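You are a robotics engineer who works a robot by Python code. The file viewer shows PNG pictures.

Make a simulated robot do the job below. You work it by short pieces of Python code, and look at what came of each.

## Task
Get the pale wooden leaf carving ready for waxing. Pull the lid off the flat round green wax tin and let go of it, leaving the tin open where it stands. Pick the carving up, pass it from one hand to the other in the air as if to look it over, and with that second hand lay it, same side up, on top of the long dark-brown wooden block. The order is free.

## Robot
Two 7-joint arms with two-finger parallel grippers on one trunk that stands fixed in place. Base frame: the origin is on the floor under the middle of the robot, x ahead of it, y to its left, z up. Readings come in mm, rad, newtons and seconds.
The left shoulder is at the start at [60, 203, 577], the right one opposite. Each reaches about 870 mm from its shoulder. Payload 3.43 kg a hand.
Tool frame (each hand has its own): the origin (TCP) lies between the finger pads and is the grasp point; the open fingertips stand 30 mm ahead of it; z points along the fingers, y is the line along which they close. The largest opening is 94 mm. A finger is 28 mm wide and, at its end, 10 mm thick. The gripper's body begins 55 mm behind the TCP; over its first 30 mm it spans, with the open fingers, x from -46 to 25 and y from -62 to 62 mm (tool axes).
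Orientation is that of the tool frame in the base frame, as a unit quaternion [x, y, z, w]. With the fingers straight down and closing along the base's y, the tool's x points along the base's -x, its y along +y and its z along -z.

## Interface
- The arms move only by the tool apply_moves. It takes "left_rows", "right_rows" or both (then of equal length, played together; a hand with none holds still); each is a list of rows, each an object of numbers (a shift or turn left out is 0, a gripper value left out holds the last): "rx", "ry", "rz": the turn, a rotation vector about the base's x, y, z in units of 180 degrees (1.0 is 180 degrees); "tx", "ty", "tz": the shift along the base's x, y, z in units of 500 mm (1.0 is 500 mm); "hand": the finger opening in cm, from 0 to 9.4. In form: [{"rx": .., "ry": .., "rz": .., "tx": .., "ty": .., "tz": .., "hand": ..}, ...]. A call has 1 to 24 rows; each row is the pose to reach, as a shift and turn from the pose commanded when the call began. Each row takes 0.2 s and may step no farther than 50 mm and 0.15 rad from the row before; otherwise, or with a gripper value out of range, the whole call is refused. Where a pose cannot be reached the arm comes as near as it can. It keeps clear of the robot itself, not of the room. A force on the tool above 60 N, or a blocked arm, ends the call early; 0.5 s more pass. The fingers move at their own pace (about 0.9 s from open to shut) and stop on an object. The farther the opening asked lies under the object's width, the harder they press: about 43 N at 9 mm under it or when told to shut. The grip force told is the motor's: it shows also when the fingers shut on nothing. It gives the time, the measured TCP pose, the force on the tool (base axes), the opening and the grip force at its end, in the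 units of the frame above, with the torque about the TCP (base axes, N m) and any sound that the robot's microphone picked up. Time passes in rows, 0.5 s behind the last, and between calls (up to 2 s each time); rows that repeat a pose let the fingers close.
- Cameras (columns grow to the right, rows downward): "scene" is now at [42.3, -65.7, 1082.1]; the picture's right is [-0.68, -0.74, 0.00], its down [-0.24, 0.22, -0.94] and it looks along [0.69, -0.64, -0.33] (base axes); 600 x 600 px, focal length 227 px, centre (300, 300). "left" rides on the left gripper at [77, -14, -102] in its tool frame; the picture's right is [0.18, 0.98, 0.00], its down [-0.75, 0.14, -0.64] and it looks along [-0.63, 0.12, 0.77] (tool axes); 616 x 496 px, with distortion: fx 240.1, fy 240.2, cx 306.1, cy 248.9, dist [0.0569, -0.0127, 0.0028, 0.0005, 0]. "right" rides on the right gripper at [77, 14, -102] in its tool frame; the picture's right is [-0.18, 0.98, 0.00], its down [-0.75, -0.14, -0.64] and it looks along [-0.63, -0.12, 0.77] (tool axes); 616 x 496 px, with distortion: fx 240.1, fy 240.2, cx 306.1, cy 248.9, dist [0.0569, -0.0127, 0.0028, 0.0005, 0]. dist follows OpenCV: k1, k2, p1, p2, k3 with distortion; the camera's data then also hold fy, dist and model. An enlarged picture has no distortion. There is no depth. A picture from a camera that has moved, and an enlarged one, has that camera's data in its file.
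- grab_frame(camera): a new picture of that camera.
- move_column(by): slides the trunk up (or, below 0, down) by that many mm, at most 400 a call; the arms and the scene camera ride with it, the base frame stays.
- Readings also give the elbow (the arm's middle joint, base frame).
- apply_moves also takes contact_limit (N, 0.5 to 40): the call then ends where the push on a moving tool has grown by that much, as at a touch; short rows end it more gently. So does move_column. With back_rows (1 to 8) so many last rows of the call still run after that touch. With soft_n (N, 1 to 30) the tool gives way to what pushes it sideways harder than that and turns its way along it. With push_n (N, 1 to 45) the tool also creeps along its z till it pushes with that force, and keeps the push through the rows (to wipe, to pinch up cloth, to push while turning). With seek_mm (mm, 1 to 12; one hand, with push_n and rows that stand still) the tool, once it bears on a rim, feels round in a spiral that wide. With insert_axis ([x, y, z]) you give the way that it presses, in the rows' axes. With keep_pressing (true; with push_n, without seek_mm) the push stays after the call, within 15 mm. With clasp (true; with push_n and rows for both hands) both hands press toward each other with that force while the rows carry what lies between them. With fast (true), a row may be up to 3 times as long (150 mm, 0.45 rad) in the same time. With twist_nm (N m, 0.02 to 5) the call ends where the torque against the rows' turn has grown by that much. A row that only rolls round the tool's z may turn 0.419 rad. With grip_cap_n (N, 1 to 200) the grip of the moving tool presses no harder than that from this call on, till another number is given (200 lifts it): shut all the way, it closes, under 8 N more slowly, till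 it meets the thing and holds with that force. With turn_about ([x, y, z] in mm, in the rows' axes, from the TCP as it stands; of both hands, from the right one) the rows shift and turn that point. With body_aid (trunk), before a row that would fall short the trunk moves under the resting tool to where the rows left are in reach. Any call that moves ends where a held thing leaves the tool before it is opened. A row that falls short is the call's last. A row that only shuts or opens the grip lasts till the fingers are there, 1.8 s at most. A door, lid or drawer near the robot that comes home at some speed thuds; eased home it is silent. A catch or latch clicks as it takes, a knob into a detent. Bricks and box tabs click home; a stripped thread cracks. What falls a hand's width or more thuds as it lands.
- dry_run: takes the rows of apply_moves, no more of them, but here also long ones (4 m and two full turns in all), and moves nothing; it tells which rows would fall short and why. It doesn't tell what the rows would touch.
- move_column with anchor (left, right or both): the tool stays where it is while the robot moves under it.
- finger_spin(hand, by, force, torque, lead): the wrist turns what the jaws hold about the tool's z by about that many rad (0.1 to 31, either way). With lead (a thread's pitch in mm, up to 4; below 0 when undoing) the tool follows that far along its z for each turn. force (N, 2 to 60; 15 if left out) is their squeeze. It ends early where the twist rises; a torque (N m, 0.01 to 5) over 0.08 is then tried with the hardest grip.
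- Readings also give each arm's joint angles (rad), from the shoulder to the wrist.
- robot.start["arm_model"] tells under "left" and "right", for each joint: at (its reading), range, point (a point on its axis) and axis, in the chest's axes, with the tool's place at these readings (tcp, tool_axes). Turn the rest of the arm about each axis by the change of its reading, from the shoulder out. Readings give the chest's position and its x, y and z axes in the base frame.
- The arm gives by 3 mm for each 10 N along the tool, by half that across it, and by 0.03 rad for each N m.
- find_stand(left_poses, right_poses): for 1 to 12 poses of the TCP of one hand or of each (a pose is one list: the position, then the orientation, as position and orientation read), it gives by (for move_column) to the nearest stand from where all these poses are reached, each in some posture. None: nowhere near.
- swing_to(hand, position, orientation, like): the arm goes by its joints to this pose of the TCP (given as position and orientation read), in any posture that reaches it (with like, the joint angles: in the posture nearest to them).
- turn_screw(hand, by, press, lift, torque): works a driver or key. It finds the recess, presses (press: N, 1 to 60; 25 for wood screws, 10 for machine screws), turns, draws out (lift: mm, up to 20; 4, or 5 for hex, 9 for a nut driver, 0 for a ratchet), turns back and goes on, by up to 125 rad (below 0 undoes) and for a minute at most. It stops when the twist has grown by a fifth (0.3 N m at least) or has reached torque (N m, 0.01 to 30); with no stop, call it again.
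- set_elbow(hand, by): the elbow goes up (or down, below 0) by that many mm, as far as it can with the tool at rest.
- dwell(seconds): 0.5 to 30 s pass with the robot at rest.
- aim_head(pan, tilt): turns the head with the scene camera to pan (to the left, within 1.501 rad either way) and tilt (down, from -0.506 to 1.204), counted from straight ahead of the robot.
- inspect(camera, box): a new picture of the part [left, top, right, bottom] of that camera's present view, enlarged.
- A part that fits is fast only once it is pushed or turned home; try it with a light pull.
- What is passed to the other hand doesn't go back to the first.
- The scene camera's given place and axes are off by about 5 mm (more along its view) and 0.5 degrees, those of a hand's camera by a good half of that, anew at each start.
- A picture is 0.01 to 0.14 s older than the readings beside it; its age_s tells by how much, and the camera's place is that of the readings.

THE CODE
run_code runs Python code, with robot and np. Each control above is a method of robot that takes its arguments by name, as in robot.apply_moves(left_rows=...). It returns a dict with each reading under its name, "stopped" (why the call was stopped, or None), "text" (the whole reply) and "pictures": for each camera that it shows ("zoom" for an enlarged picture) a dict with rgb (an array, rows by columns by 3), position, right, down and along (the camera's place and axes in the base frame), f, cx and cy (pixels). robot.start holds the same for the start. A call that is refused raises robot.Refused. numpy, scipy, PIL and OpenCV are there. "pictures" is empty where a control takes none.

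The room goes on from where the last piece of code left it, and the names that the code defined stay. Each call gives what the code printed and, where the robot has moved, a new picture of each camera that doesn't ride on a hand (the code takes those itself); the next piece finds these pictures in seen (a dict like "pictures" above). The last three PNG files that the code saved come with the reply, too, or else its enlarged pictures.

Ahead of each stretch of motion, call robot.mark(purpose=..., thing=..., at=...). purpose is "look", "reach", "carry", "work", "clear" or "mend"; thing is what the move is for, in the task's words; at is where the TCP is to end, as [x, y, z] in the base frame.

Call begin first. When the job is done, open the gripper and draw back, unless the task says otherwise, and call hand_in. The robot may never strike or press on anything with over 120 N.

Request:
begin()

```text
The code runs in /workdir/runs/start0.
time: 0.0
left_position: [423.7, 201.7, 856.3]
left_orientation: [0.001, 1.0, 0.0, -0.001]
left_wrist_force: [0.9, -0.2, 0.0]
left_moment: [-0.01, 0.0, -0.01]
left_grip_width: 94.2
left_gripper_force: 0.0
left_joint angles: [-0.384, 0.213, 0.061, 1.059, -0.361, 2.0, 0.314]
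left_elbow: [160.7, 274.4, 900.3]
right_position: [66.8, -488.1, 856.8]
right_orientation: [-0.001, 1.0, 0.0, -0.001]
right_wrist_force: [-0.6, 0.4, -0.6]
right_moment: [-0.02, 0.02, -0.03]
right_grip_width: 94.2
right_gripper_force: 0.1
right_joint angles: [1.445, -0.457, -0.021, 1.339, -0.047, 1.913, -1.489]
right_elbow: [42.4, -199.7, 922.1]
trunk travel left (down, up): [-132.0, 118.0]
chest position: [-0.5, -0.2, 576.4]
chest axes: [[1.0, 0.0, -0.0012], [0.0, 1.0, 0.0004], [0.0012, -0.0004, 1.0]]
head pan, tilt: [-0.744, 0.337]
at 0 s; pictures: scene
```

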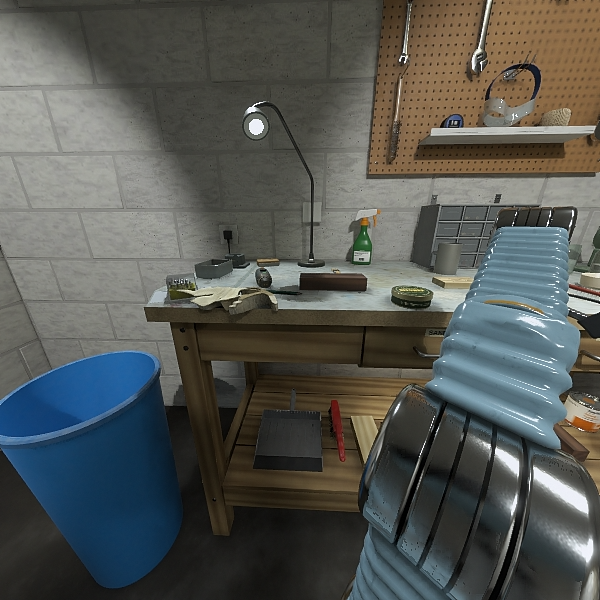

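```python
print(robot.start.keys())
print(robot.start['text'])
print(robot.start['arm_model'])
p=robot.start['pictures']['scene']
print({k:v for k,v in p.items() if k!='rgb'})
from PIL import Image
r=robot.inspect(camera='scene',box=[140,200,320,380])
z1=r['pictures']['zoom']; print({k:v for k,v in z1.items() if k!='rgb'}, z1['rgb'].shape)
Image.fromarray(z1['rgb']).save('z1.png')
r=robot.inspect(camera='scene',box=[280,200,460,380])
z2=r['pictures']['zoom']
Image.fromarray(z2['rgb']).save('z2.png')
```

```text
dict_keys(['stopped', 'text', 'time', 'left_position', 'left_orientation', 'left_wrist_force', 'left_moment', 'left_grip_width', 'left_gripper_force', 'left_joint angles', 'left_elbow', 'right_position', 'right_orientation', 'right_wrist_force', 'right_moment', 'right_grip_width', 'right_gripper_force', 'right_joint angles', 'right_elbow', 'trunk travel left (down, up)', 'chest position', 'chest axes', 'head pan, tilt', 'pictures', 'arm_model'])
time: 0.0
left_position: [423.7, 201.7, 856.3]
left_orientation: [0.001, 1.0, 0.0, -0.001]
left_wrist_force: [0.9, -0.2, 0.0]
left_moment: [-0.01, 0.0, -0.01]
left_grip_width: 94.2
left_gripper_force: 0.0
left_joint angles: [-0.384, 0.213, 0.061, 1.059, -0.361, 2.0, 0.314]
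left_elbow: [160.7, 274.4, 900.3]
right_position: [66.8, -488.1, 856.8]
right_orientation: [-0.001, 1.0, 0.0, -0.001]
right_wrist_force: [-0.6, 0.4, -0.6]
right_moment: [-0.02, 0.02, -0.03]
right_grip_width: 94.2
right_gripper_force: 0.1
right_joint angles: [1.445, -0.457, -0.021, 1.339, -0.047, 1.913, -1.489]
right_elbow: [42.4, -199.7, 922.1]
trunk travel left (down, up): [-132.0, 118.0]
chest position: [-0.5, -0.2, 576.4]
chest axes: [[1.0, 0.0, -0.0012], [0.0, 1.0, 0.0004], [0.0012, -0.0004, 1.0]]
head pan, tilt: [-0.744, 0.337]
{'left': {'at': [-0.38485, 0.21293, 0.06056, 1.05854, -0.36163, 2.00085, 0.31416], 'range': [[-2.25147, 2.25147], [-1.46608, 2.05949], [-2.56563, 2.56563], [0.03491, 2.56563], [-2.86234, 2.86234], [-2.00713, 2.00713], [-3.00197, 3.00197]], 'point': [[59.5, 147.5, -151.0], [59.3, 203.0, 1.1], [79.4, 229.9, 98.4], [158.4, 275.5, 323.7], [236.4, 263.7, 397.1], [422.5, 203.2, 487.1], [422.6, 203.1, 417.1]], 'axis': [[-0.0011, 0.3432, 0.9393], [0.3758, 0.8706, -0.3177], [-0.1948, -0.261, -0.9455], [0.4299, 0.8437, -0.3214], [-0.864, 0.2809, -0.418], [0.3092, 0.951, 0.0], [-0.0011, 0.0004, 1.0]], 'slides': [False, False, False, False, False, False, False], 'tcp': [422.7, 203.1, 282.1], 'tool_axes': [[-1.0, 0.0001, -0.0011], [0.0001, 1.0, -0.0004], [0.0011, -0.0004, -1.0]]}, 'right': {'at': [1.44583, -0.45797, -0.02025, 1.33797, -0.04765, 1.91271, -1.48964], 'range': [[-2.25147, 2.25147], [-1.46608, 2.05949], [-2.56563, 2.56563], [0.03491, 2.56563], [-2.86234, 2.86234], [-2.00713, 2.00713], [-3.00197, 3.00197]], 'point': [[59.5, -147.2, -150.9], [59.3, -202.6, 1.2], [53.5, -191.8, 103.4], [43.4, -202.8, 346.0], [48.3, -285.9, 414.4], [64.7, -488.1, 486.7], [64.8, -488.2, 416.7]], 'axis': [[0.0011, 0.3426, -0.9395], [0.9922, 0.117, 0.0438], [-0.0562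, 0.1048, 0.9929], [0.9942, 0.097, 0.0461], [0.076, -0.9388, 0.3358], [0.9967, 0.0811, 0.0012], [0.0012, -0.0004, -1.0]], 'slides': [False, False, False, False, False, False, False], 'tcp': [64.9, -488.2, 281.7], 'tool_axes': [[-1.0, 0.0, -0.0012], [0.0, 1.0, -0.0004], [0.0012, -0.0004, -1.0]]}}
{'position': array([  42.3,  -65.7, 1082.1]), 'right': array([-6.768e-01, -7.362e-01,  5.000e-04]), 'down': array([-0.244 ,  0.2236, -0.9436]), 'along': array([ 0.6946, -0.6388, -0.331 ]), 'f': 227.3, 'cx': 300.0, 'cy': 300.0, 'age_s': 0.034}
{'position': array([  42.3,  -65.7, 1082.1]), 'right': array([-6.768e-01, -7.362e-01,  5.000e-04]), 'down': array([-0.244 ,  0.2236, -0.9436]), 'along': array([ 0.6946, -0.6388, -0.331 ]), 'f': 757.7, 'cx': 533.3, 'cy': 333.3, 'age_s': 0.034} (600, 600, 3)
at 0 s; pictures: z1.png, z2.png
```

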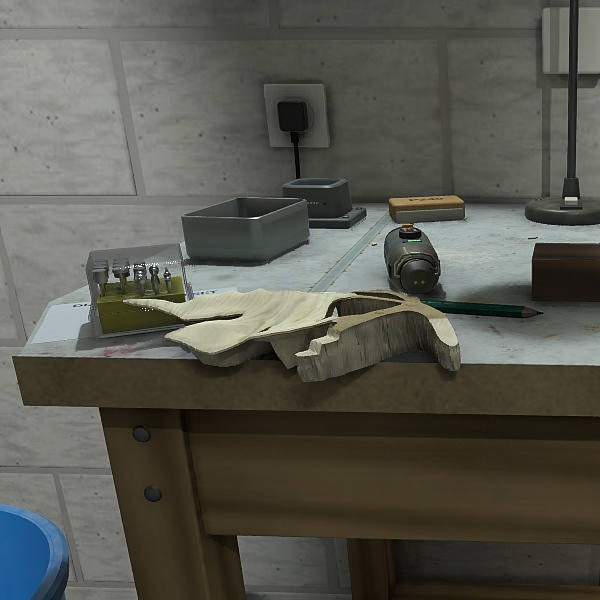

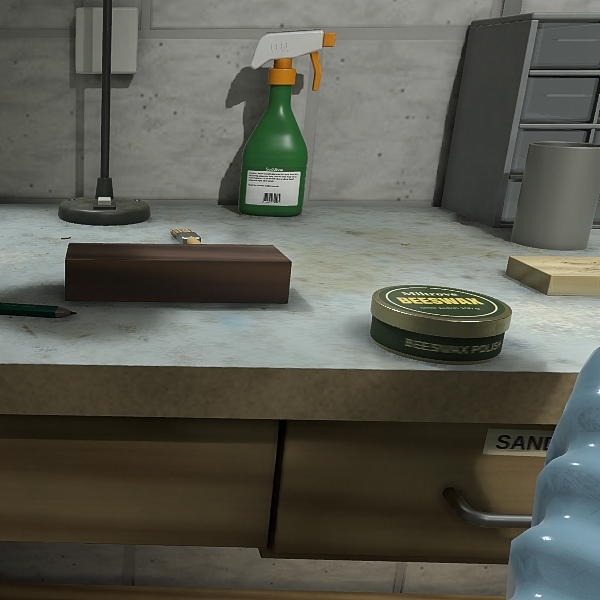

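```python
def info(p): return {k:(np.round(v,4).tolist() if isinstance(v,np.ndarray) else v) for k,v in p.items() if k!='rgb'}
L0=robot.grab_frame(camera='left')['pictures']['left']
R0=robot.grab_frame(camera='right')['pictures']['right']
S0=robot.start['pictures']['scene']
print(info(L0)); print(info(R0))
Image.fromarray(L0['rgb']).save('l.png');Image.fromarray(R0['rgb']).save('r.png')
```

```text
{'position': [346.3, 188.6, 957.4], 'right': [-0.1836, 0.983, 0.003], 'down': [0.7552, 0.1391, 0.6407], 'along': [0.6294, 0.1198, -0.7679], 'f': 240.1, 'cx': 306.1, 'cy': 248.9, 'fy': 240.2, 'dist': [0.0569, -0.0127, 0.0028, 0.0005, 0.0], 'model': 'radial', 'age_s': 0.034}
{'position': [-11.5, -473.6, 958.6], 'right': [0.184, 0.9829, 0.0006], 'down': [0.7537, -0.1414, 0.6417], 'along': [0.6309, -0.1177, -0.7669], 'f': 240.1, 'cx': 306.1, 'cy': 248.9, 'fy': 240.2, 'dist': [0.0569, -0.0127, 0.0028, 0.0005, 0.0], 'model': 'radial', 'age_s': 0.031}
at 0 s; pictures: l.png, r.png
```

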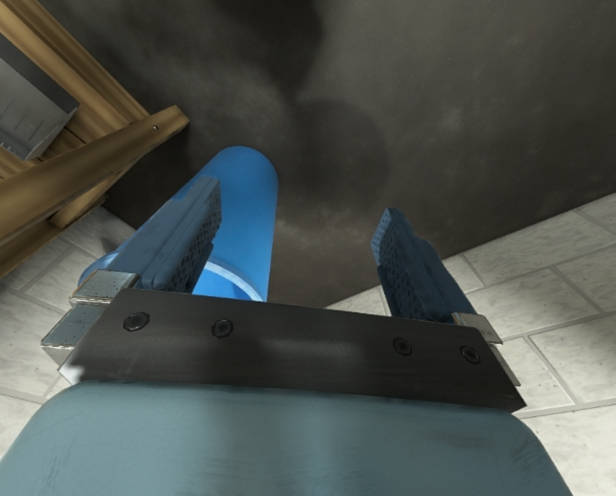

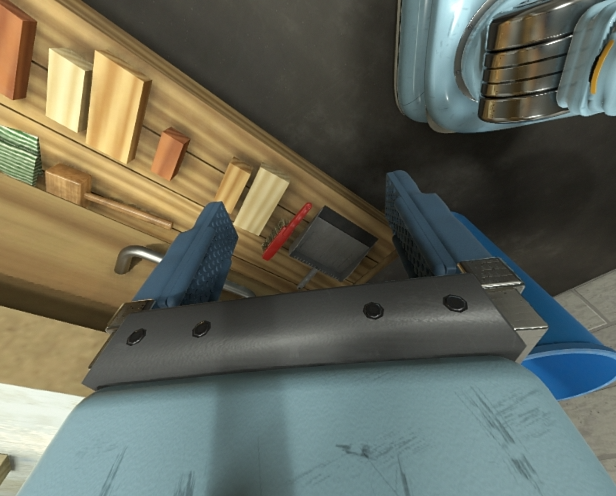

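```python
import cv2, pickle
from scipy.spatial.transform import Rotation as Rot
def zoom(cam,box,name=None):
    p=robot.inspect(camera=cam,box=box)['pictures']['zoom']
    if name: Image.fromarray(p['rgb']).save(name)
    return p
def ray(p,u,v):
    if 'dist' in p and p['dist'] is not None:
        K=np.array([[p['f'],0,p['cx']],[0,p.get('fy',p['f']),p['cy']],[0,0,1]])
        x,y=cv2.undistortPoints(np.array([[[u,v]]],float),K,np.array(p['dist']))[0,0]
    else:
        x=(u-p['cx'])/p['f'];y=(v-p['cy'])/p['f']
    d=np.array(p['along'])+x*np.array(p['right'])+y*np.array(p['down'])
    return np.array(p['position'],float),d/np.linalg.norm(d)
def onz(p,u,v,z):
    o,d=ray(p,u,v); return o+d*(z-o[2])/d[2]
def proj(p,P):
    P=np.atleast_2d(P)-np.array(p['position'])
    c=np.stack([P@np.array(p['right']),P@np.array(p['down']),P@np.array(p['along'])],1)
    if 'dist' in p and p['dist'] is not None:
        K=np.array([[p['f'],0,p['cx']],[0,p.get('fy',p['f']),p['cy']],[0,0,1]])
        return cv2.projectPoints(c,np.zeros(3),np.zeros(3),K,np.array(p['dist']))[0][:,0]
    return np.stack([p['cx']+p['f']*c[:,0]/c[:,2],p['cy']+p['f']*c[:,1]/c[:,2]],1)
def tri(obs):
    A=np.zeros((3,3));b=np.zeros(3)
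    for p,u,v in obs:
        o,d=ray(p,u,v);M=np.eye(3)-np.outer(d,d);A+=M;b+=M@o
    X=np.linalg.solve(A,b)
    return X,[np.round(proj(p,X)[0]-[u,v],1).tolist() for p,u,v in obs]
A_carv=zoom('scene',[172,240,288,356],'a1.png')
A_blk=zoom('scene',[283,235,383,335],'a2.png')
A_tin=zoom('scene',[362,250,462,350],'a3.png')
A_left=zoom('scene',[130,240,230,340])
```

```text
at 0 s; pictures: a1.png, a2.png, a3.png
```

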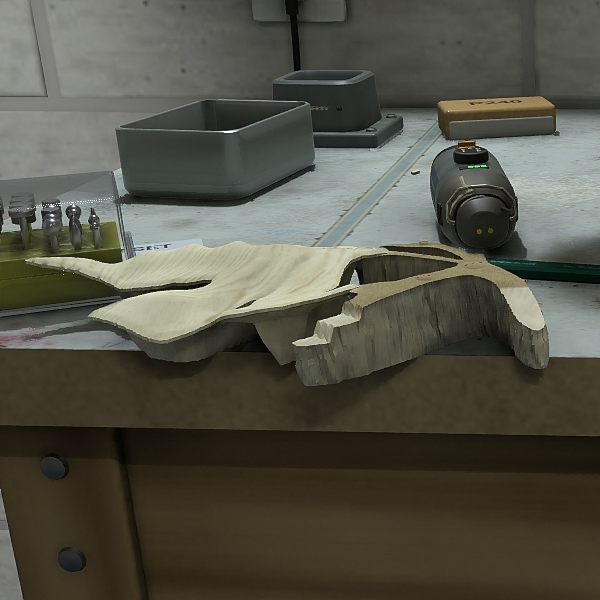

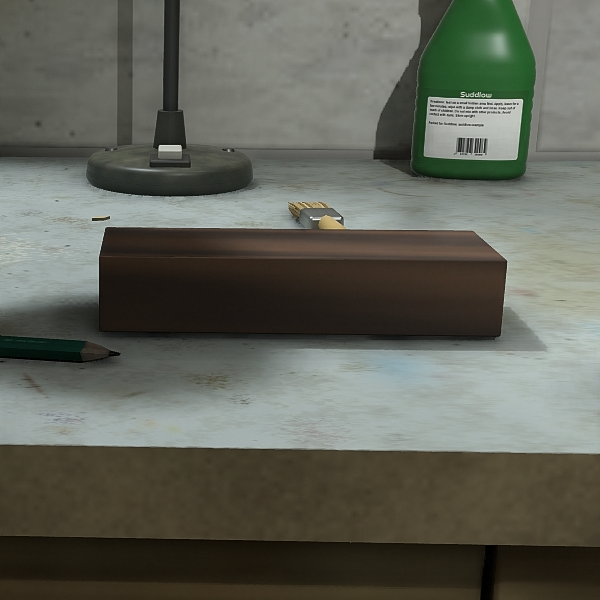

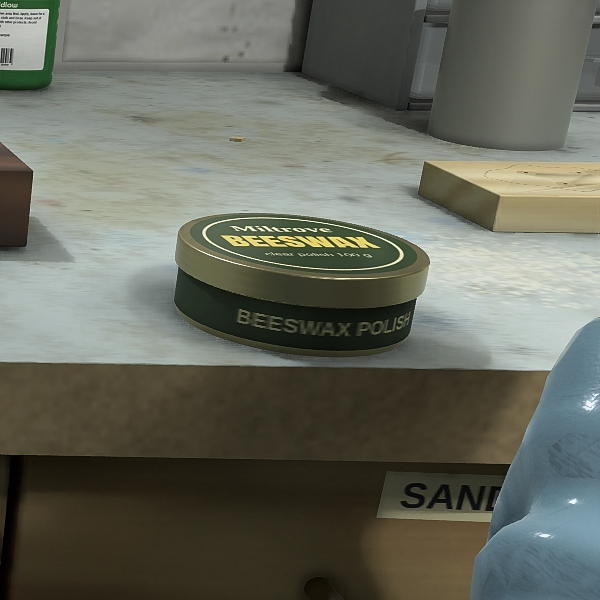

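```python
A_full=robot.grab_frame(camera='scene')['pictures']['scene']
A_extra=[zoom('scene',b) for b in ([190,450,290,550],[400,190,520,310],[200,180,300,280],[300,190,400,290])]
robot.mark(purpose='reach',thing='both hands up over the bench top, toward the carving and tin',at=[66.8,-488.1,972])
r=robot.move_column(by=115)
print(r['text'])
B_full=robot.grab_frame(camera='scene')['pictures']['scene']
print(info(B_full))
B_carv=zoom('scene',[175,285,291,401],'b1.png')
B_blk=zoom('scene',[281,272,381,372],'b2.png')
B_tin=zoom('scene',[354,295,454,395],'b3.png')
```

```text
time: 1.9
left_position: [425.4, 202.7, 969.9]
left_orientation: [0.001, 1.0, 0.0, -0.001]
left_wrist_force: [0.0, -0.9, 0.0]
left_moment: [-0.02, -0.01, 0.01]
left_grip_width: 94.2
left_gripper_force: 0.0
left_joint angles: [-0.389, 0.213, 0.052, 1.061, -0.36, 1.998, 0.312]
left_elbow: [159.8, 277.4, 1016.2]
right_position: [67.8, -490.3, 970.8]
right_orientation: [-0.001, 1.0, 0.0, -0.001]
right_wrist_force: [-0.7, 0.7, -1.0]
right_moment: [0.01, 0.0, 0.01]
right_grip_width: 94.2
right_gripper_force: 0.1
right_joint angles: [1.442, -0.457, -0.021, 1.339, -0.051, 1.911, -1.487]
right_elbow: [42.8, -203.3, 1035.7]
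trunk travel left (down, up): [-247.0, 3.0]
chest position: [0.1, 0.1, 691.4]
chest axes: [[1.0, 0.0, -0.0012], [0.0, 1.0, 0.0004], [0.0012, -0.0004, 1.0]]
head pan, tilt: [-0.744, 0.337]
{'position': [42.5, -65.8, 1197.2], 'right': [-0.6768, -0.7362, 0.0005], 'down': [-0.244, 0.2237, -0.9436], 'along': [0.6946, -0.6388, -0.331], 'f': 227.3, 'cx': 300.0, 'cy': 300.0, 'age_s': 0.044}
at 2 s; pictures: scene, b1.png, b2.png, b3.png
```

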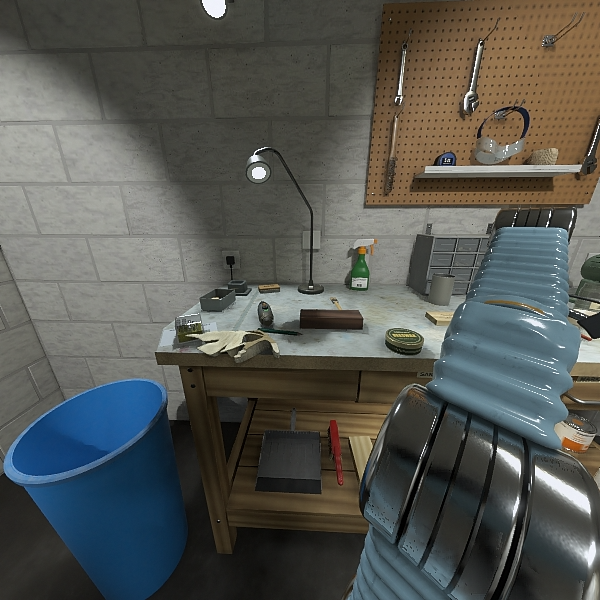

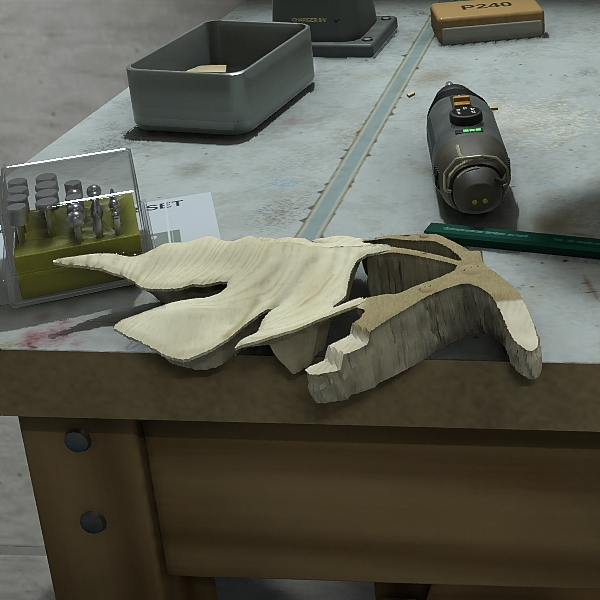

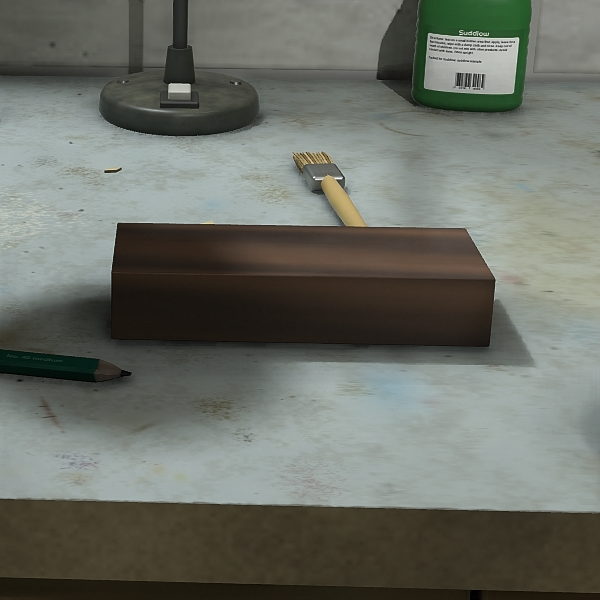

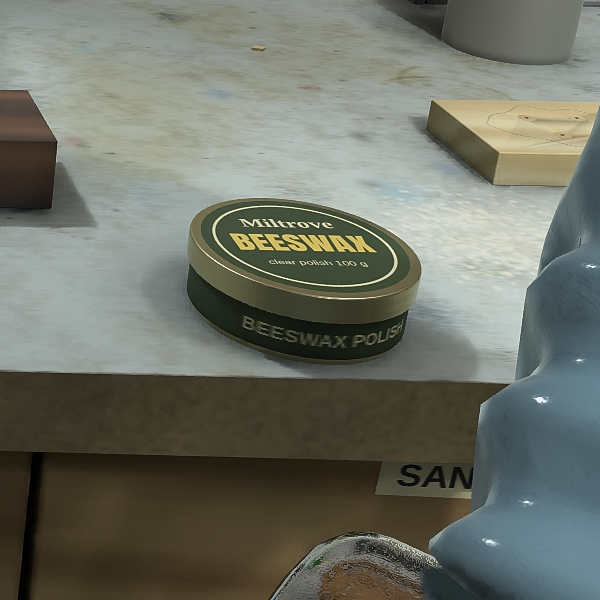

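```python
np.set_printoptions(precision=1,suppress=True)
def T(name,a,ua,b,ub):
    X,e=tri([(a,*ua),(b,*ub)]);print(name,X,e);return X
bl={}
bl['FLT']=T('blk FLT',A_blk,(99.5,256.5),B_blk,(111.5,273))
bl['FRT']=T('blk FRT',A_blk,(506.5,260.5),B_blk,(495,279))
bl['BLT']=T('blk BLT',A_blk,(106,227),B_blk,(117.5,223))
bl['BRT']=T('blk BRT',A_blk,(473,231),B_blk,(466,228.5))
bl['FLB']=T('blk FLB',A_blk,(99.5,331),B_blk,(111.5,339))
bl['FRB']=T('blk FRB',A_blk,(501,336),B_blk,(490,346))
T('pencil tip',A_blk,(120,353.5),B_blk,(131,374))
T('chip',A_blk,(101,218),B_blk,(112.5,170))
T('chip2',A_tin,(236,139),B_tin,(258,48))
T('plank',A_tin,(494,231),B_tin,(493,184))
T('leaf tip',A_carv,(25,261),B_carv,(53,262))
T('leaf tip2',A_carv,(88,316),B_carv,(114,327))
T('branch end top',A_carv,(293,343),B_carv,(307,369))
T('branch end bot',A_carv,(305,386),B_carv,(318,404))
T('branch2 end top',A_carv,(537,329),B_carv,(531,350))
T('branch2 end bot',A_carv,(540,369),B_carv,(534,379))
T('notch',A_carv,(212,282),B_carv,(228,284))
T('tin text',A_tin,(369,257),B_tin,(365,266))
T('tin B',A_tin,(224,236),B_tin,(230,235))
L1=robot.grab_frame(camera='left')['pictures']['left']
R1=robot.grab_frame(camera='right')['pictures']['right']
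Image.fromarray(L1['rgb']).save('l.png');Image.fromarray(R1['rgb']).save('r.png')
```

```text
blk FLT [ 477.7 -464.5  937.8] [[-0.1, 0.0], [0.1, -0.1]]
blk FRT [ 351.9 -592.   937.6] [[0.3, 0.1], [-0.3, -0.1]]
blk BLT [ 526.3 -513.3  935.8] [[-0.1, 0.0], [0.2, -0.1]]
blk BRT [ 400.6 -641.3  935.2] [[0.5, 0.1], [-0.5, -0.1]]
blk FLB [ 477.7 -464.5  903.2] [[-0.1, 0.0], [0.1, -0.1]]
blk FRB [ 351.1 -592.2  903.1] [[0.2, 0.1], [-0.2, -0.1]]
pencil tip [ 443.1 -444.7  905. ] [[0.1, 0.0], [-0.0, -0.1]]
chip [ 660.5 -633.1  901.6] [[-0.3, 0.0], [0.3, -0.1]]
chip2 [ 389.9 -885.1  901.2] [[0.4, 0.1], [-0.4, -0.1]]
plank [ 219.3 -779.   901.5] [[-0.3, 0.0], [0.2, -0.1]]
leaf tip [ 596.2 -194.6  931.3] [[0.0, -0.0], [0.0, -0.1]]
leaf tip2 [ 539.5 -200.8  919. ] [[0.0, -0.0], [0.1, -0.1]]
branch end top [ 448.3 -246.9  920.9] [[0.5, -0.1], [-0.4, -0.0]]
branch end bot [ 449.  -250.3  901.9] [[0.7, -0.1], [-0.6, 0.0]]
branch2 end top [ 395.5 -323.6  921.9] [[0.0, 0.0], [0.0, -0.1]]
branch2 end bot [ 403.1 -330.   900.8] [[0.3, -0.0], [-0.3, -0.1]]
notch [ 532.6 -251.   924.5] [[0.3, -0.0], [-0.2, -0.0]]
tin text [ 209.3 -588.   931.8] [[0.1, 0.1], [-0.1, -0.1]]
tin B [ 256.6 -572.   932.7] [[-0.9, -0.0], [0.8, 0.0]]
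at 2 s; pictures: l.png, r.png
```

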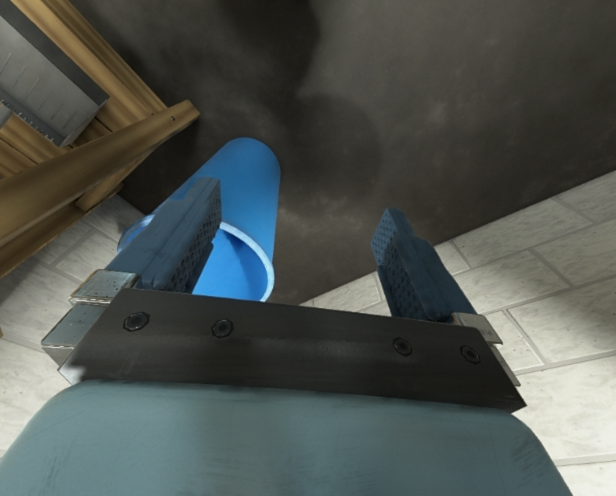

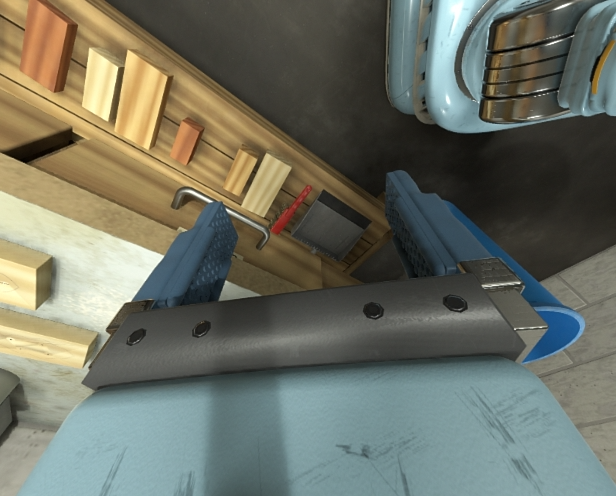

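```python
ZT=902.5
e=[onz(B_carv,0,350,ZT),onz(B_carv,599,363,ZT),onz(B_blk,0,499,ZT),onz(B_blk,599,512,ZT),onz(B_tin,0,372,ZT),onz(B_tin,510,383,ZT)]
e2=[onz(A_carv,0,348,ZT),onz(A_carv,599,358,ZT),onz(A_blk,0,445,ZT),onz(A_blk,599,454,ZT),onz(A_tin,0,362,ZT),onz(A_tin,545,371,ZT)]
e=np.array(e);e2=np.array(e2)
U=e[-1]-e[0];U/=np.linalg.norm(U);W=np.cross([0,0,1],U);print(np.round(U,4).tolist(),np.round(W,4).tolist(),e@W,e2@W)
def toB(P): P=np.array(P,float);return np.stack([P@U,P@W,P[...,2]],-1)
def frB(u,w,z): return u*U+w*W+np.array([0,0,z])
for k in bl: print(k,toB(bl[k]))
def topmap(p,z,u0,u1,w0,w1,s=3,grid=20):
    us=np.arange(u0,u1,1/s);ws=np.arange(w1,w0,-1/s)
    UU,WW=np.meshgrid(us,ws)
    P=UU[...,None]*U+WW[...,None]*W;P[...,2]=z
    q=proj(p,P.reshape(-1,3)).reshape(*UU.shape,2).astype(np.float32)
    im=cv2.remap(p['rgb'],q[...,0],q[...,1],cv2.INTER_CUBIC)
    if grid:
        ov=im.copy()
        for u in range(int(np.ceil(u0/grid))*grid,int(u1),grid):
            x=int((u-u0)*s);cv2.line(ov,(x,0),(x,im.shape[0]),(255,0,0),1)
        for w in range(int(np.ceil(w0/grid))*grid,int(w1),grid):
            y=int((w1-w)*s);cv2.line(ov,(0,y),(im.shape[1],y),(255,0,0),1)
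        im=cv2.addWeighted(im,.7,ov,.3,0)
        for u in range(int(np.ceil(u0/grid))*grid,int(u1),grid):
            cv2.putText(im,str(u),(int((u-u0)*s)+2,12),0,0.4,(255,255,0),1)
        for w in range(int(np.ceil(w0/grid))*grid,int(w1),grid):
            cv2.putText(im,str(w),(2,int((w1-w)*s)-2),0,0.4,(255,255,0),1)
    return im
print(toB([596.2,-194.6,931]),toB([395,-323,922]),toB([230,-580,932]))
Image.fromarray(topmap(B_carv,923,-300,-10,460,660,s=3.5)).save('m1.png')
Image.fromarray(topmap(B_tin,932,180,330,500,640,s=5,grid=10)).save('m2.png')
Image.fromarray(topmap(A_tin,932,180,330,500,640,s=5,grid=10)).save('m3.png')
```

```text
[-0.7063, -0.708, 0.0] [0.708, -0.7063, 0.0] [528.8 529.6 528.7 529.4 528.2 528.8] [528.1 527.3 527.2 527.5 527.6 527.1]
FLT [ -8.5 666.2 937.8]
FRT [170.5 667.2 937.6]
BLT [ -8.3 735.1 935.8]
BRT [171.1 736.5 935.2]
FLB [ -8.5 666.3 903.2]
FRB [171.3 666.8 903.1]
[-283.3  559.5  931. ] [-50.3 507.8 922. ] [248.2 572.5 932. ]
at 2 s; pictures: m1.png, m2.png, m3.png
```

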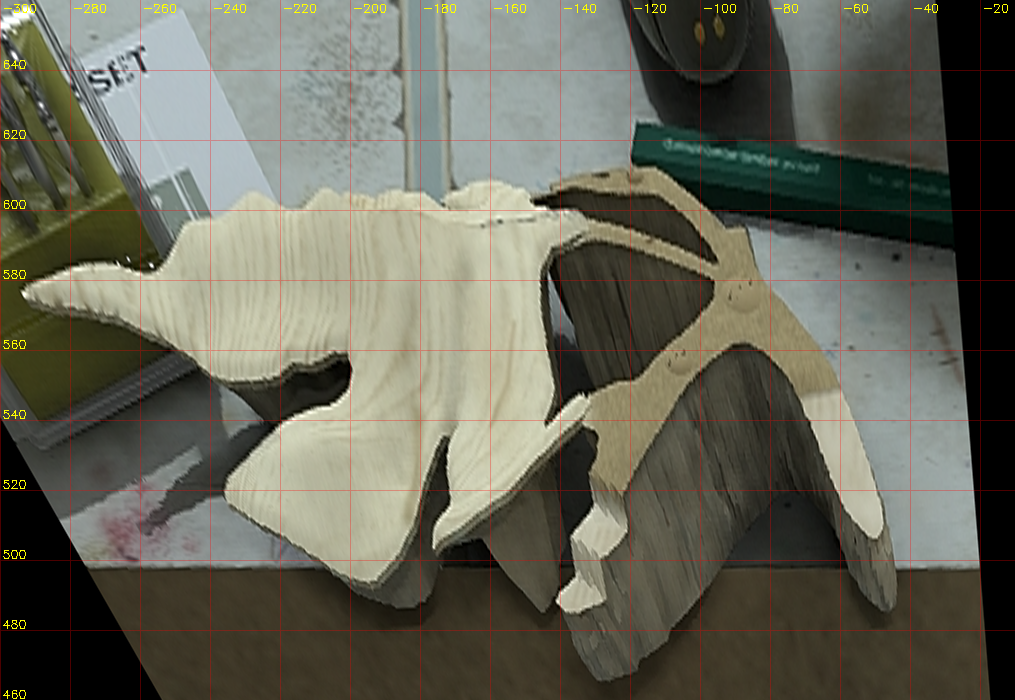

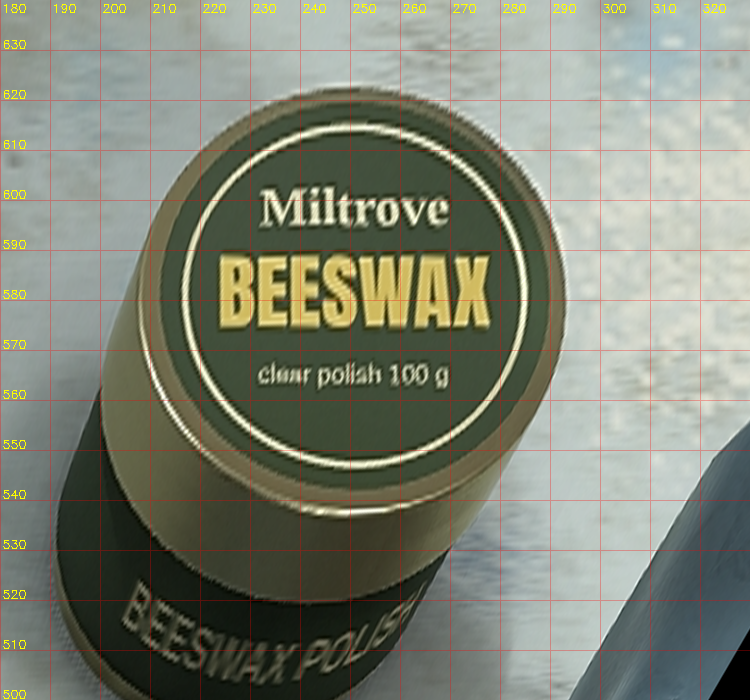

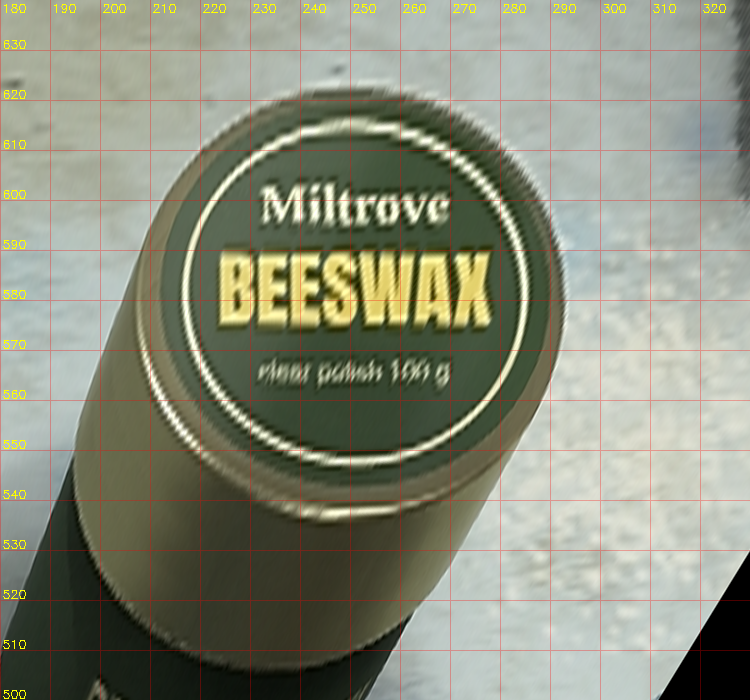

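```python
st=r
def pose(st,h): return np.array(st[h+'_position'],float),Rot.from_quat(st[h+'_orientation'])
Zf=zoom('right',[340,150,500,310],'f1.png')
def fingermap(p,st,h,y,s=8):
    P0,Rr=pose(st,h)
    xs=np.arange(-30,30,1/s);zs=np.arange(40,-60,-1/s)
    XX,ZZ=np.meshgrid(xs,zs)
    P=np.stack([XX,np.full_like(XX,y),ZZ],-1).reshape(-1,3)
    q=proj(p,Rr.apply(P)+P0).reshape(*XX.shape,2).astype(np.float32)
    im=cv2.remap(p['rgb'],q[...,0],q[...,1],cv2.INTER_CUBIC)
    im=np.clip(im*1.6,0,255).astype(np.uint8)
    for x in range(-30,30,10):
        cv2.line(im,((x+30)*s,0),((x+30)*s,im.shape[0]),(255,0,0),1);cv2.putText(im,str(x),((x+30)*s+2,12),0,.4,(255,255,0))
    for z in range(-60,40,10):
        cv2.line(im,(0,(40-z)*s),(im.shape[1],(40-z)*s),(255,0,0),1);cv2.putText(im,str(z),(2,(40-z)*s-2),0,.4,(255,255,0))
    return im
Zf2=zoom('right',[120,180,260,320])
Image.fromarray(np.hstack([fingermap(Zf,st,'right',47),fingermap(Zf2,st,'right',-47)])).save('f2.png')
def circ(c,r,z,n=200):
    t=np.linspace(0,2*np.pi,n);return np.stack([c[0]+r*np.cos(t),c[1]+r*np.sin(t),np.full(n,z)],1)
def draw(p,curves,s=2,crop=None):
    im=cv2.resize(p['rgb'],None,fx=s,fy=s,interpolation=cv2.INTER_CUBIC)
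    for C in curves:
        for q in proj(p,C): cv2.circle(im,(int(q[0]*s),int(q[1]*s)),1,(255,0,255),-1)
    if crop: im=im[crop[1]*s:crop[3]*s,crop[0]*s:crop[2]*s]
    return im
TIN=frB(250.7,580.5,932)
cs=[circ(TIN,42.6,931.5,80),circ(TIN,42.6,921.5,80),circ(TIN,41,902.5,80)]
Image.fromarray(np.vstack([draw(A_tin,cs,3,(150,190,450,380)),draw(B_tin,cs,3,(150,190,450,380))])).save('f3.png')
print(TIN)
```

```text
[ 233.9 -587.5  932. ]
at 2 s; pictures: f1.png, f2.png, f3.png
```

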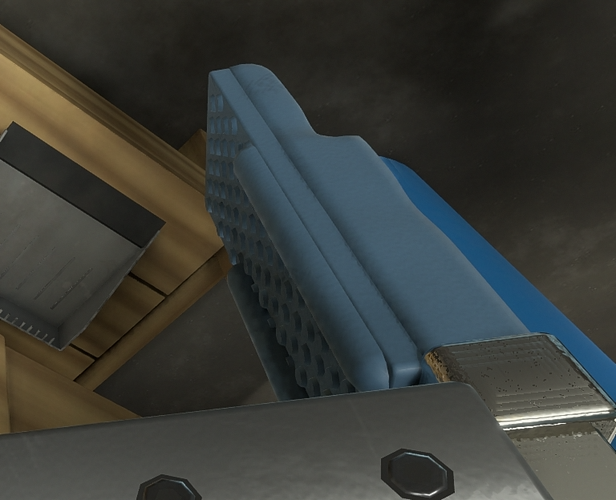

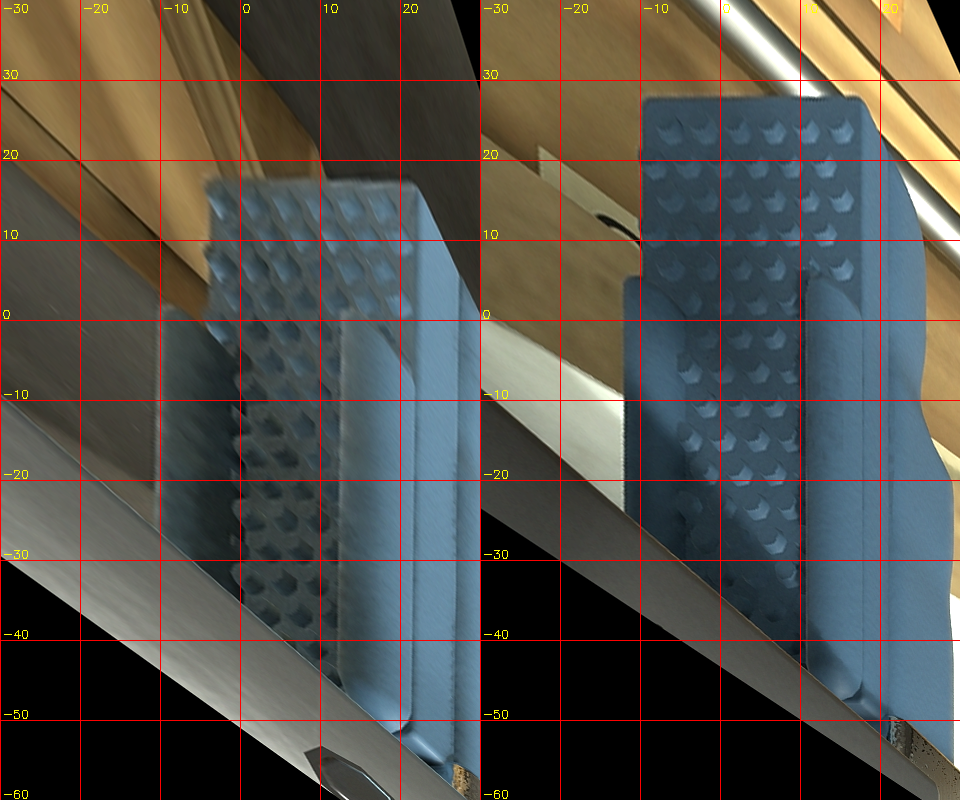

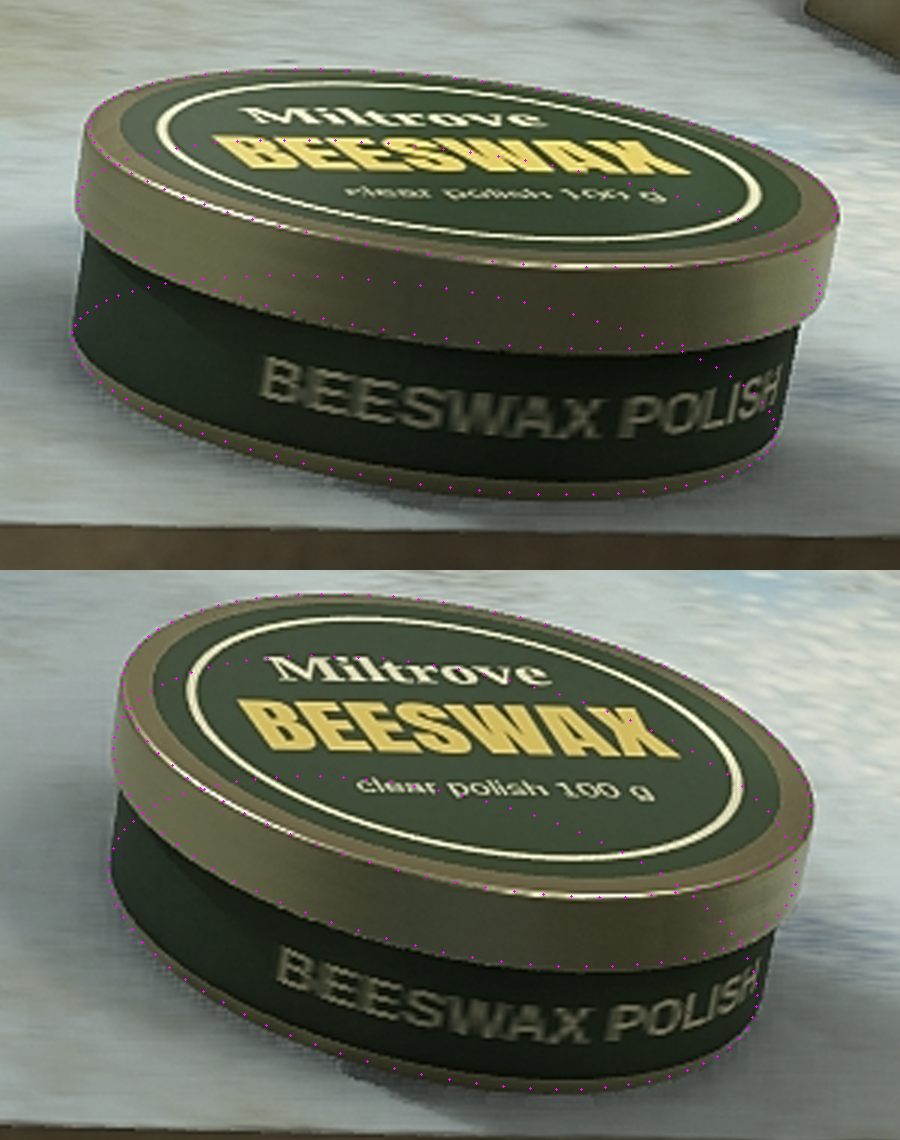

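```python
from scipy.optimize import least_squares
AM=robot.start['arm_model']
def fk(h,q,chest):
    m=AM[h];Rr=np.eye(3);t=np.zeros(3);pts=[]
    for i in range(7):
        p=np.array(m['point'][i]);a=np.array(m['axis'][i]);a=a/np.linalg.norm(a)
        pts.append(Rr@p+t+chest)
        Ri=Rot.from_rotvec(a*(q[i]-m['at'][i])).as_matrix()
        t=Rr@(p-Ri@p)+t;Rr=Rr@Ri
    return Rr@np.array(m['tcp'])+t+chest,Rr@np.array(m['tool_axes']).T,np.array(pts)
def ik(h,P,Rm,q0,chest):
    rg=np.array(AM[h]['range']);q0=np.clip(q0,rg[:,0]+1e-3,rg[:,1]-1e-3)
    def f(q):
        p,Rr,_=fk(h,q,chest)
        return np.r_[p-P,300*Rot.from_matrix(Rr@Rm.as_matrix().T).as_rotvec(),2*(q-q0)]
    s=least_squares(f,q0,bounds=(rg[:,0],rg[:,1]))
    return s.x,np.linalg.norm(s.fun[:3]),np.linalg.norm(s.fun[3:6])/300
chest=np.array(st['chest position'])
for h in ['left','right']: print(fk(h,st[h+'_joint angles'],chest)[0],st[h+'_position'])
# plane sweep for carving
zs=np.arange(900,940,0.5);s=3
def g(im): 
    x=cv2.cvtColor(im,cv2.COLOR_RGB2GRAY).astype(np.float32);return cv2.GaussianBlur(x,(0,0),1.0)
cost=[];ims=[]
for z in zs:
    a=g(topmap(A_carv,z,-300,-30,470,630,s,0));ib=topmap(B_carv,z,-300,-30,470,630,s,0);b=g(ib);ims.append(ib)
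    bf=lambda x:cv2.GaussianBlur(x,(0,0),7)
    ma,mb=bf(a),bf(b);c=(bf(a*b)-ma*mb)/np.sqrt((bf(a*a)-ma**2+1)*(bf(b*b)-mb**2+1));cost.append(c)
cost=np.array(cost);bi=cost.argmax(0);H=zs[bi];conf=cost.max(0)
ortho=np.take_along_axis(np.array(ims),bi[None,...,None],0)[0]
hm=cv2.applyColorMap(((H-900)/40*255).astype(np.uint8),cv2.COLORMAP_JET)[...,::-1].copy();hm[conf<0.85]=0
Image.fromarray(np.vstack([ortho,hm])).save('h.png')
for w in range(600,480,-10):
    print(w,' '.join(('%3d'%(H[(630-w)*s,(u+300)*s]-900) if conf[(630-w)*s,(u+300)*s]>0.85 else '  .') for u in range(-290,-40,10)))
print('   ',' '.join('%3d'%(-u) for u in range(-290,-40,10)))
c1=zoom('scene',[182,315,242,375],'c1.png');c2=zoom('scene',[225,315,285,375],'c2.png')
```

```text
[423.4 203.6 972.6] [425.4, 202.7, 969.9]
[  64.9 -488.7  972.5] [67.8, -490.3, 970.8]
600  26  26  26   .  31   .   .   .   .   .   .   .   .   .   .   .   .   .   .   .   .   .   .   .   1
590  26   3   .  37  34   .   .   .   .   .   .   .   .   .   .  16   .  31  31  31   .   .   .   .   7
580   .   0   .  25   .   .   .  31   .   .   .   .   .   .   .   .   .  32  32  31  31   .   .   .   .
570   1   2  30  24  20   .   .  27   .   .   .  34   .  32  32  32   .  25  31  32  32   .   .   .   .
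560   1   5   0  24  20  20   .   .  26  25   .  30  32  32  32   .   .   .   .   .  32   .   .   .   .
550   .   1   1   1   .   .   .  24   .  25   .  28   .  30  30  30   .   .   .  32  32  32   .   .   .
540   .   1   1   .   .   .   .   .  26  26  26  24  24   .  29  30   .  31  32  12  31  32  31   .   0
530   .   1   1   1   1   1   1  26   .   .   1   1  24   .  28   .   .  31  32   7   1   1  29  27   1
520   .   .   .   .   .   .   2   0   1   1  21   .   0   .   .  29   .  31  32  11   .   .   .  25  25
510   .   .   .   .   .   .   .  22  20  19  19   .   .  18  30   .  26   1  14   .   .   .   .  21  21
500   .   .   .   .   .   .   .   .   .  17   .   .   .  31   .  21  27  26   .   .   .   .   .   .   .
490   .   .   .   .   .   .   .   .  23   .   .   .   .   .   .  21  21   .   .   .   .   .   .   .   .
    290 280 270 260 250 240 230 220 210 200 190 180 170 160 150 140 130 120 110 100  90  80  70  60  50
at 2 s; pictures: h.png, c1.png, c2.png
```

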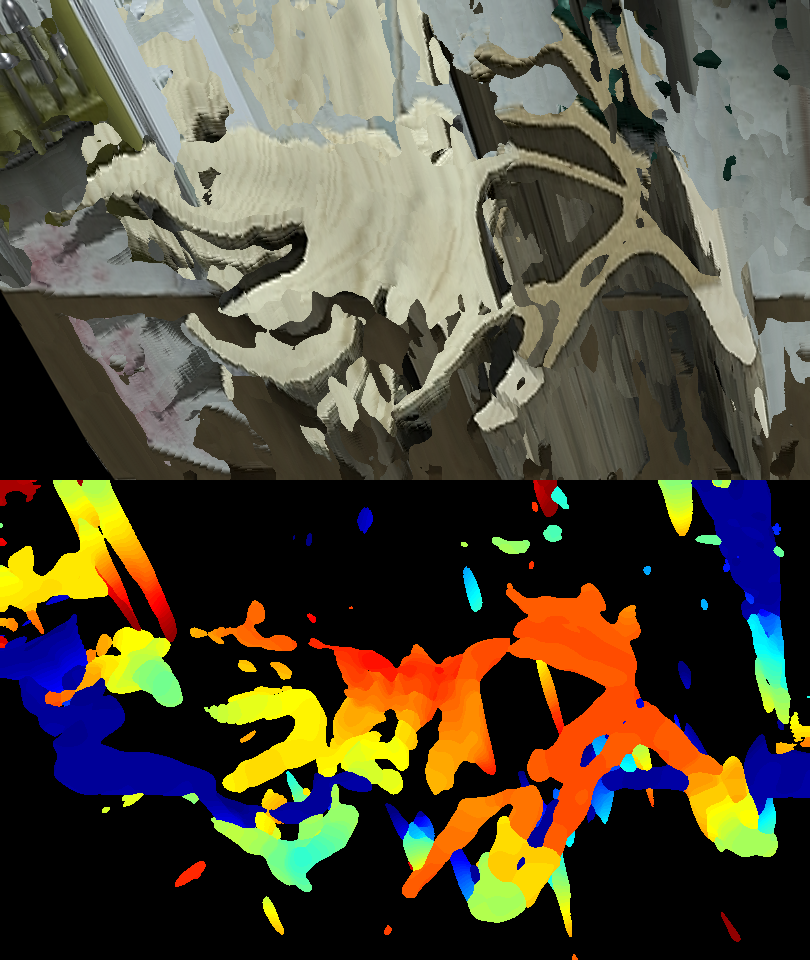

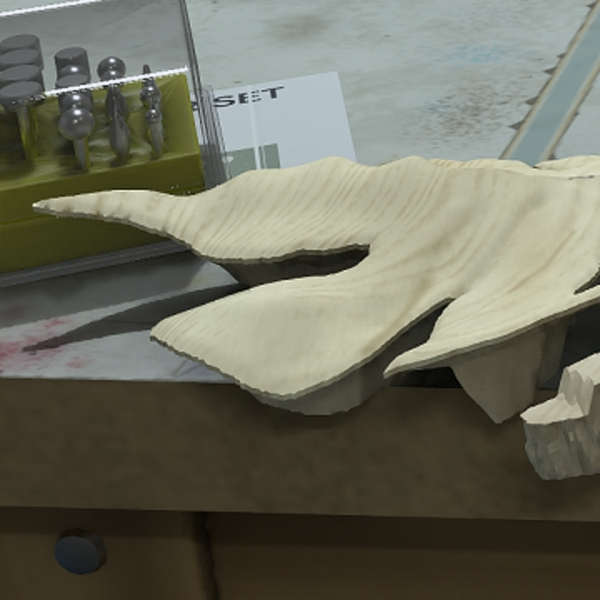

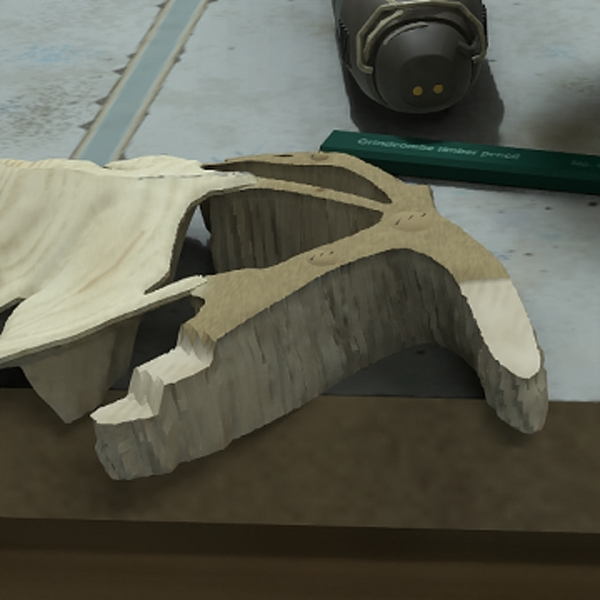

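```python
Z=np.array([0,0,1.])
def ori(z,y):
    z=np.array(z,float);z/=np.linalg.norm(z);y=np.array(y,float);y=y-z*(y@z);y/=np.linalg.norm(y)
    return Rot.from_matrix(np.stack([np.cross(y,z),y,z],1))
def hd(deg): return np.array([np.cos(np.radians(deg)),np.sin(np.radians(deg)),0])
def row(P0,R0,P,Rr,hand=None):
    d=(np.array(P)-P0)/500;rv=(Rr*R0.inv()).as_rotvec()/np.pi
    o=dict(tx=float(d[0]),ty=float(d[1]),tz=float(d[2]),rx=float(rv[0]),ry=float(rv[1]),rz=float(rv[2]))
    if hand is not None:o['hand']=float(hand)
    return o
np.set_printoptions(precision=2,suppress=True)
PL,RL=pose(st,'left');PR,RR=pose(st,'right')
ql=np.array(st['left_joint angles']);qr=np.array(st['right_joint angles'])
for yaw in (-65,-78,-90,-100):
  for tilt in (0,15,30):
    z=hd(yaw)*np.cos(np.radians(tilt))-Z*np.sin(np.radians(tilt));y=hd(yaw-90)
    Rm=ori(z,y);P=np.r_[TIN[:2],915]-22*z
    q,ep,er=ik('left',P,Rm,ql,chest)
    fs=robot.find_stand(left_poses=[list(P)+list(Rm.as_quat())])
    print(yaw,tilt,Rm.as_matrix()[:,0],q,round(ep,1),round(er,3),fs['text'])
print(robot.dry_run(right_rows=[row(PR,RR,TIN+[0,0,55],RR),row(PR,RR,TIN+[0,0,20],RR)])['text'])
```

```text
-65 0 [0. 0. 1.] [-1.24  1.2   0.52  0.86  1.03 -0.52  1.63] 0.0 0.0 by: 0.0
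-65 15 [ 0.11 -0.23  0.97] [-1.75  1.49 -1.61  0.64  1.53  0.66  3.  ] 8.4 0.023 by: None
-65 30 [ 0.21 -0.45  0.87] [-1.68  1.45 -1.67  0.56  1.56  0.93  3.  ] 36.4 0.092 by: None
-78 0 [-0.  0.  1.] [-1.12  1.18  0.6   0.92  0.87 -0.26  1.7 ] 0.0 0.0 by: 0.0
-78 15 [ 0.05 -0.25  0.97] [-1.46  1.21 -0.32  0.57  0.38  0.42  2.96] 0.1 0.0 by: None
-78 30 [ 0.1  -0.49  0.87] [-1.47  1.36 -1.01  0.24  1.    0.9   3.  ] 26.5 0.05 by: None
-90 0 [0. 0. 1.] [-1.06  1.2   0.61  0.86  0.93  0.03  1.59] 0.0 0.0 by: 0.0
-90 15 [-0.   -0.26  0.97] [-1.28  1.26  0.08  0.44  0.33  0.54  2.64] 0.1 0.0 by: None
-90 30 [ 0.   -0.5   0.87] [-1.3   1.31  0.13  0.22  0.06  0.88  2.84] 30.3 0.058 by: None
-100 0 [0. 0. 1.] [-1.07  1.26  0.53  0.69  0.83  0.33  1.73] 0.0 0.0 by: None
-100 15 [-0.04 -0.25  0.97] [-1.21  1.37  0.36  0.22  0.25  0.73  2.45] 8.0 0.014 by: None
-100 30 [-0.09 -0.49  0.87] [-1.25  1.32  0.23  0.22  0.16  0.92  2.62] 38.4 0.075 by: None
right hand would fall short: row 1 (row 1: joint 6 at its end (1 is at the shoulder); short by 49.0 mm and 0.0 rad; another posture of the arm reaches the last pose; with body_aid the robot looks for a place from which the rows are in reach)
at 2 s; pictures: scene
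```

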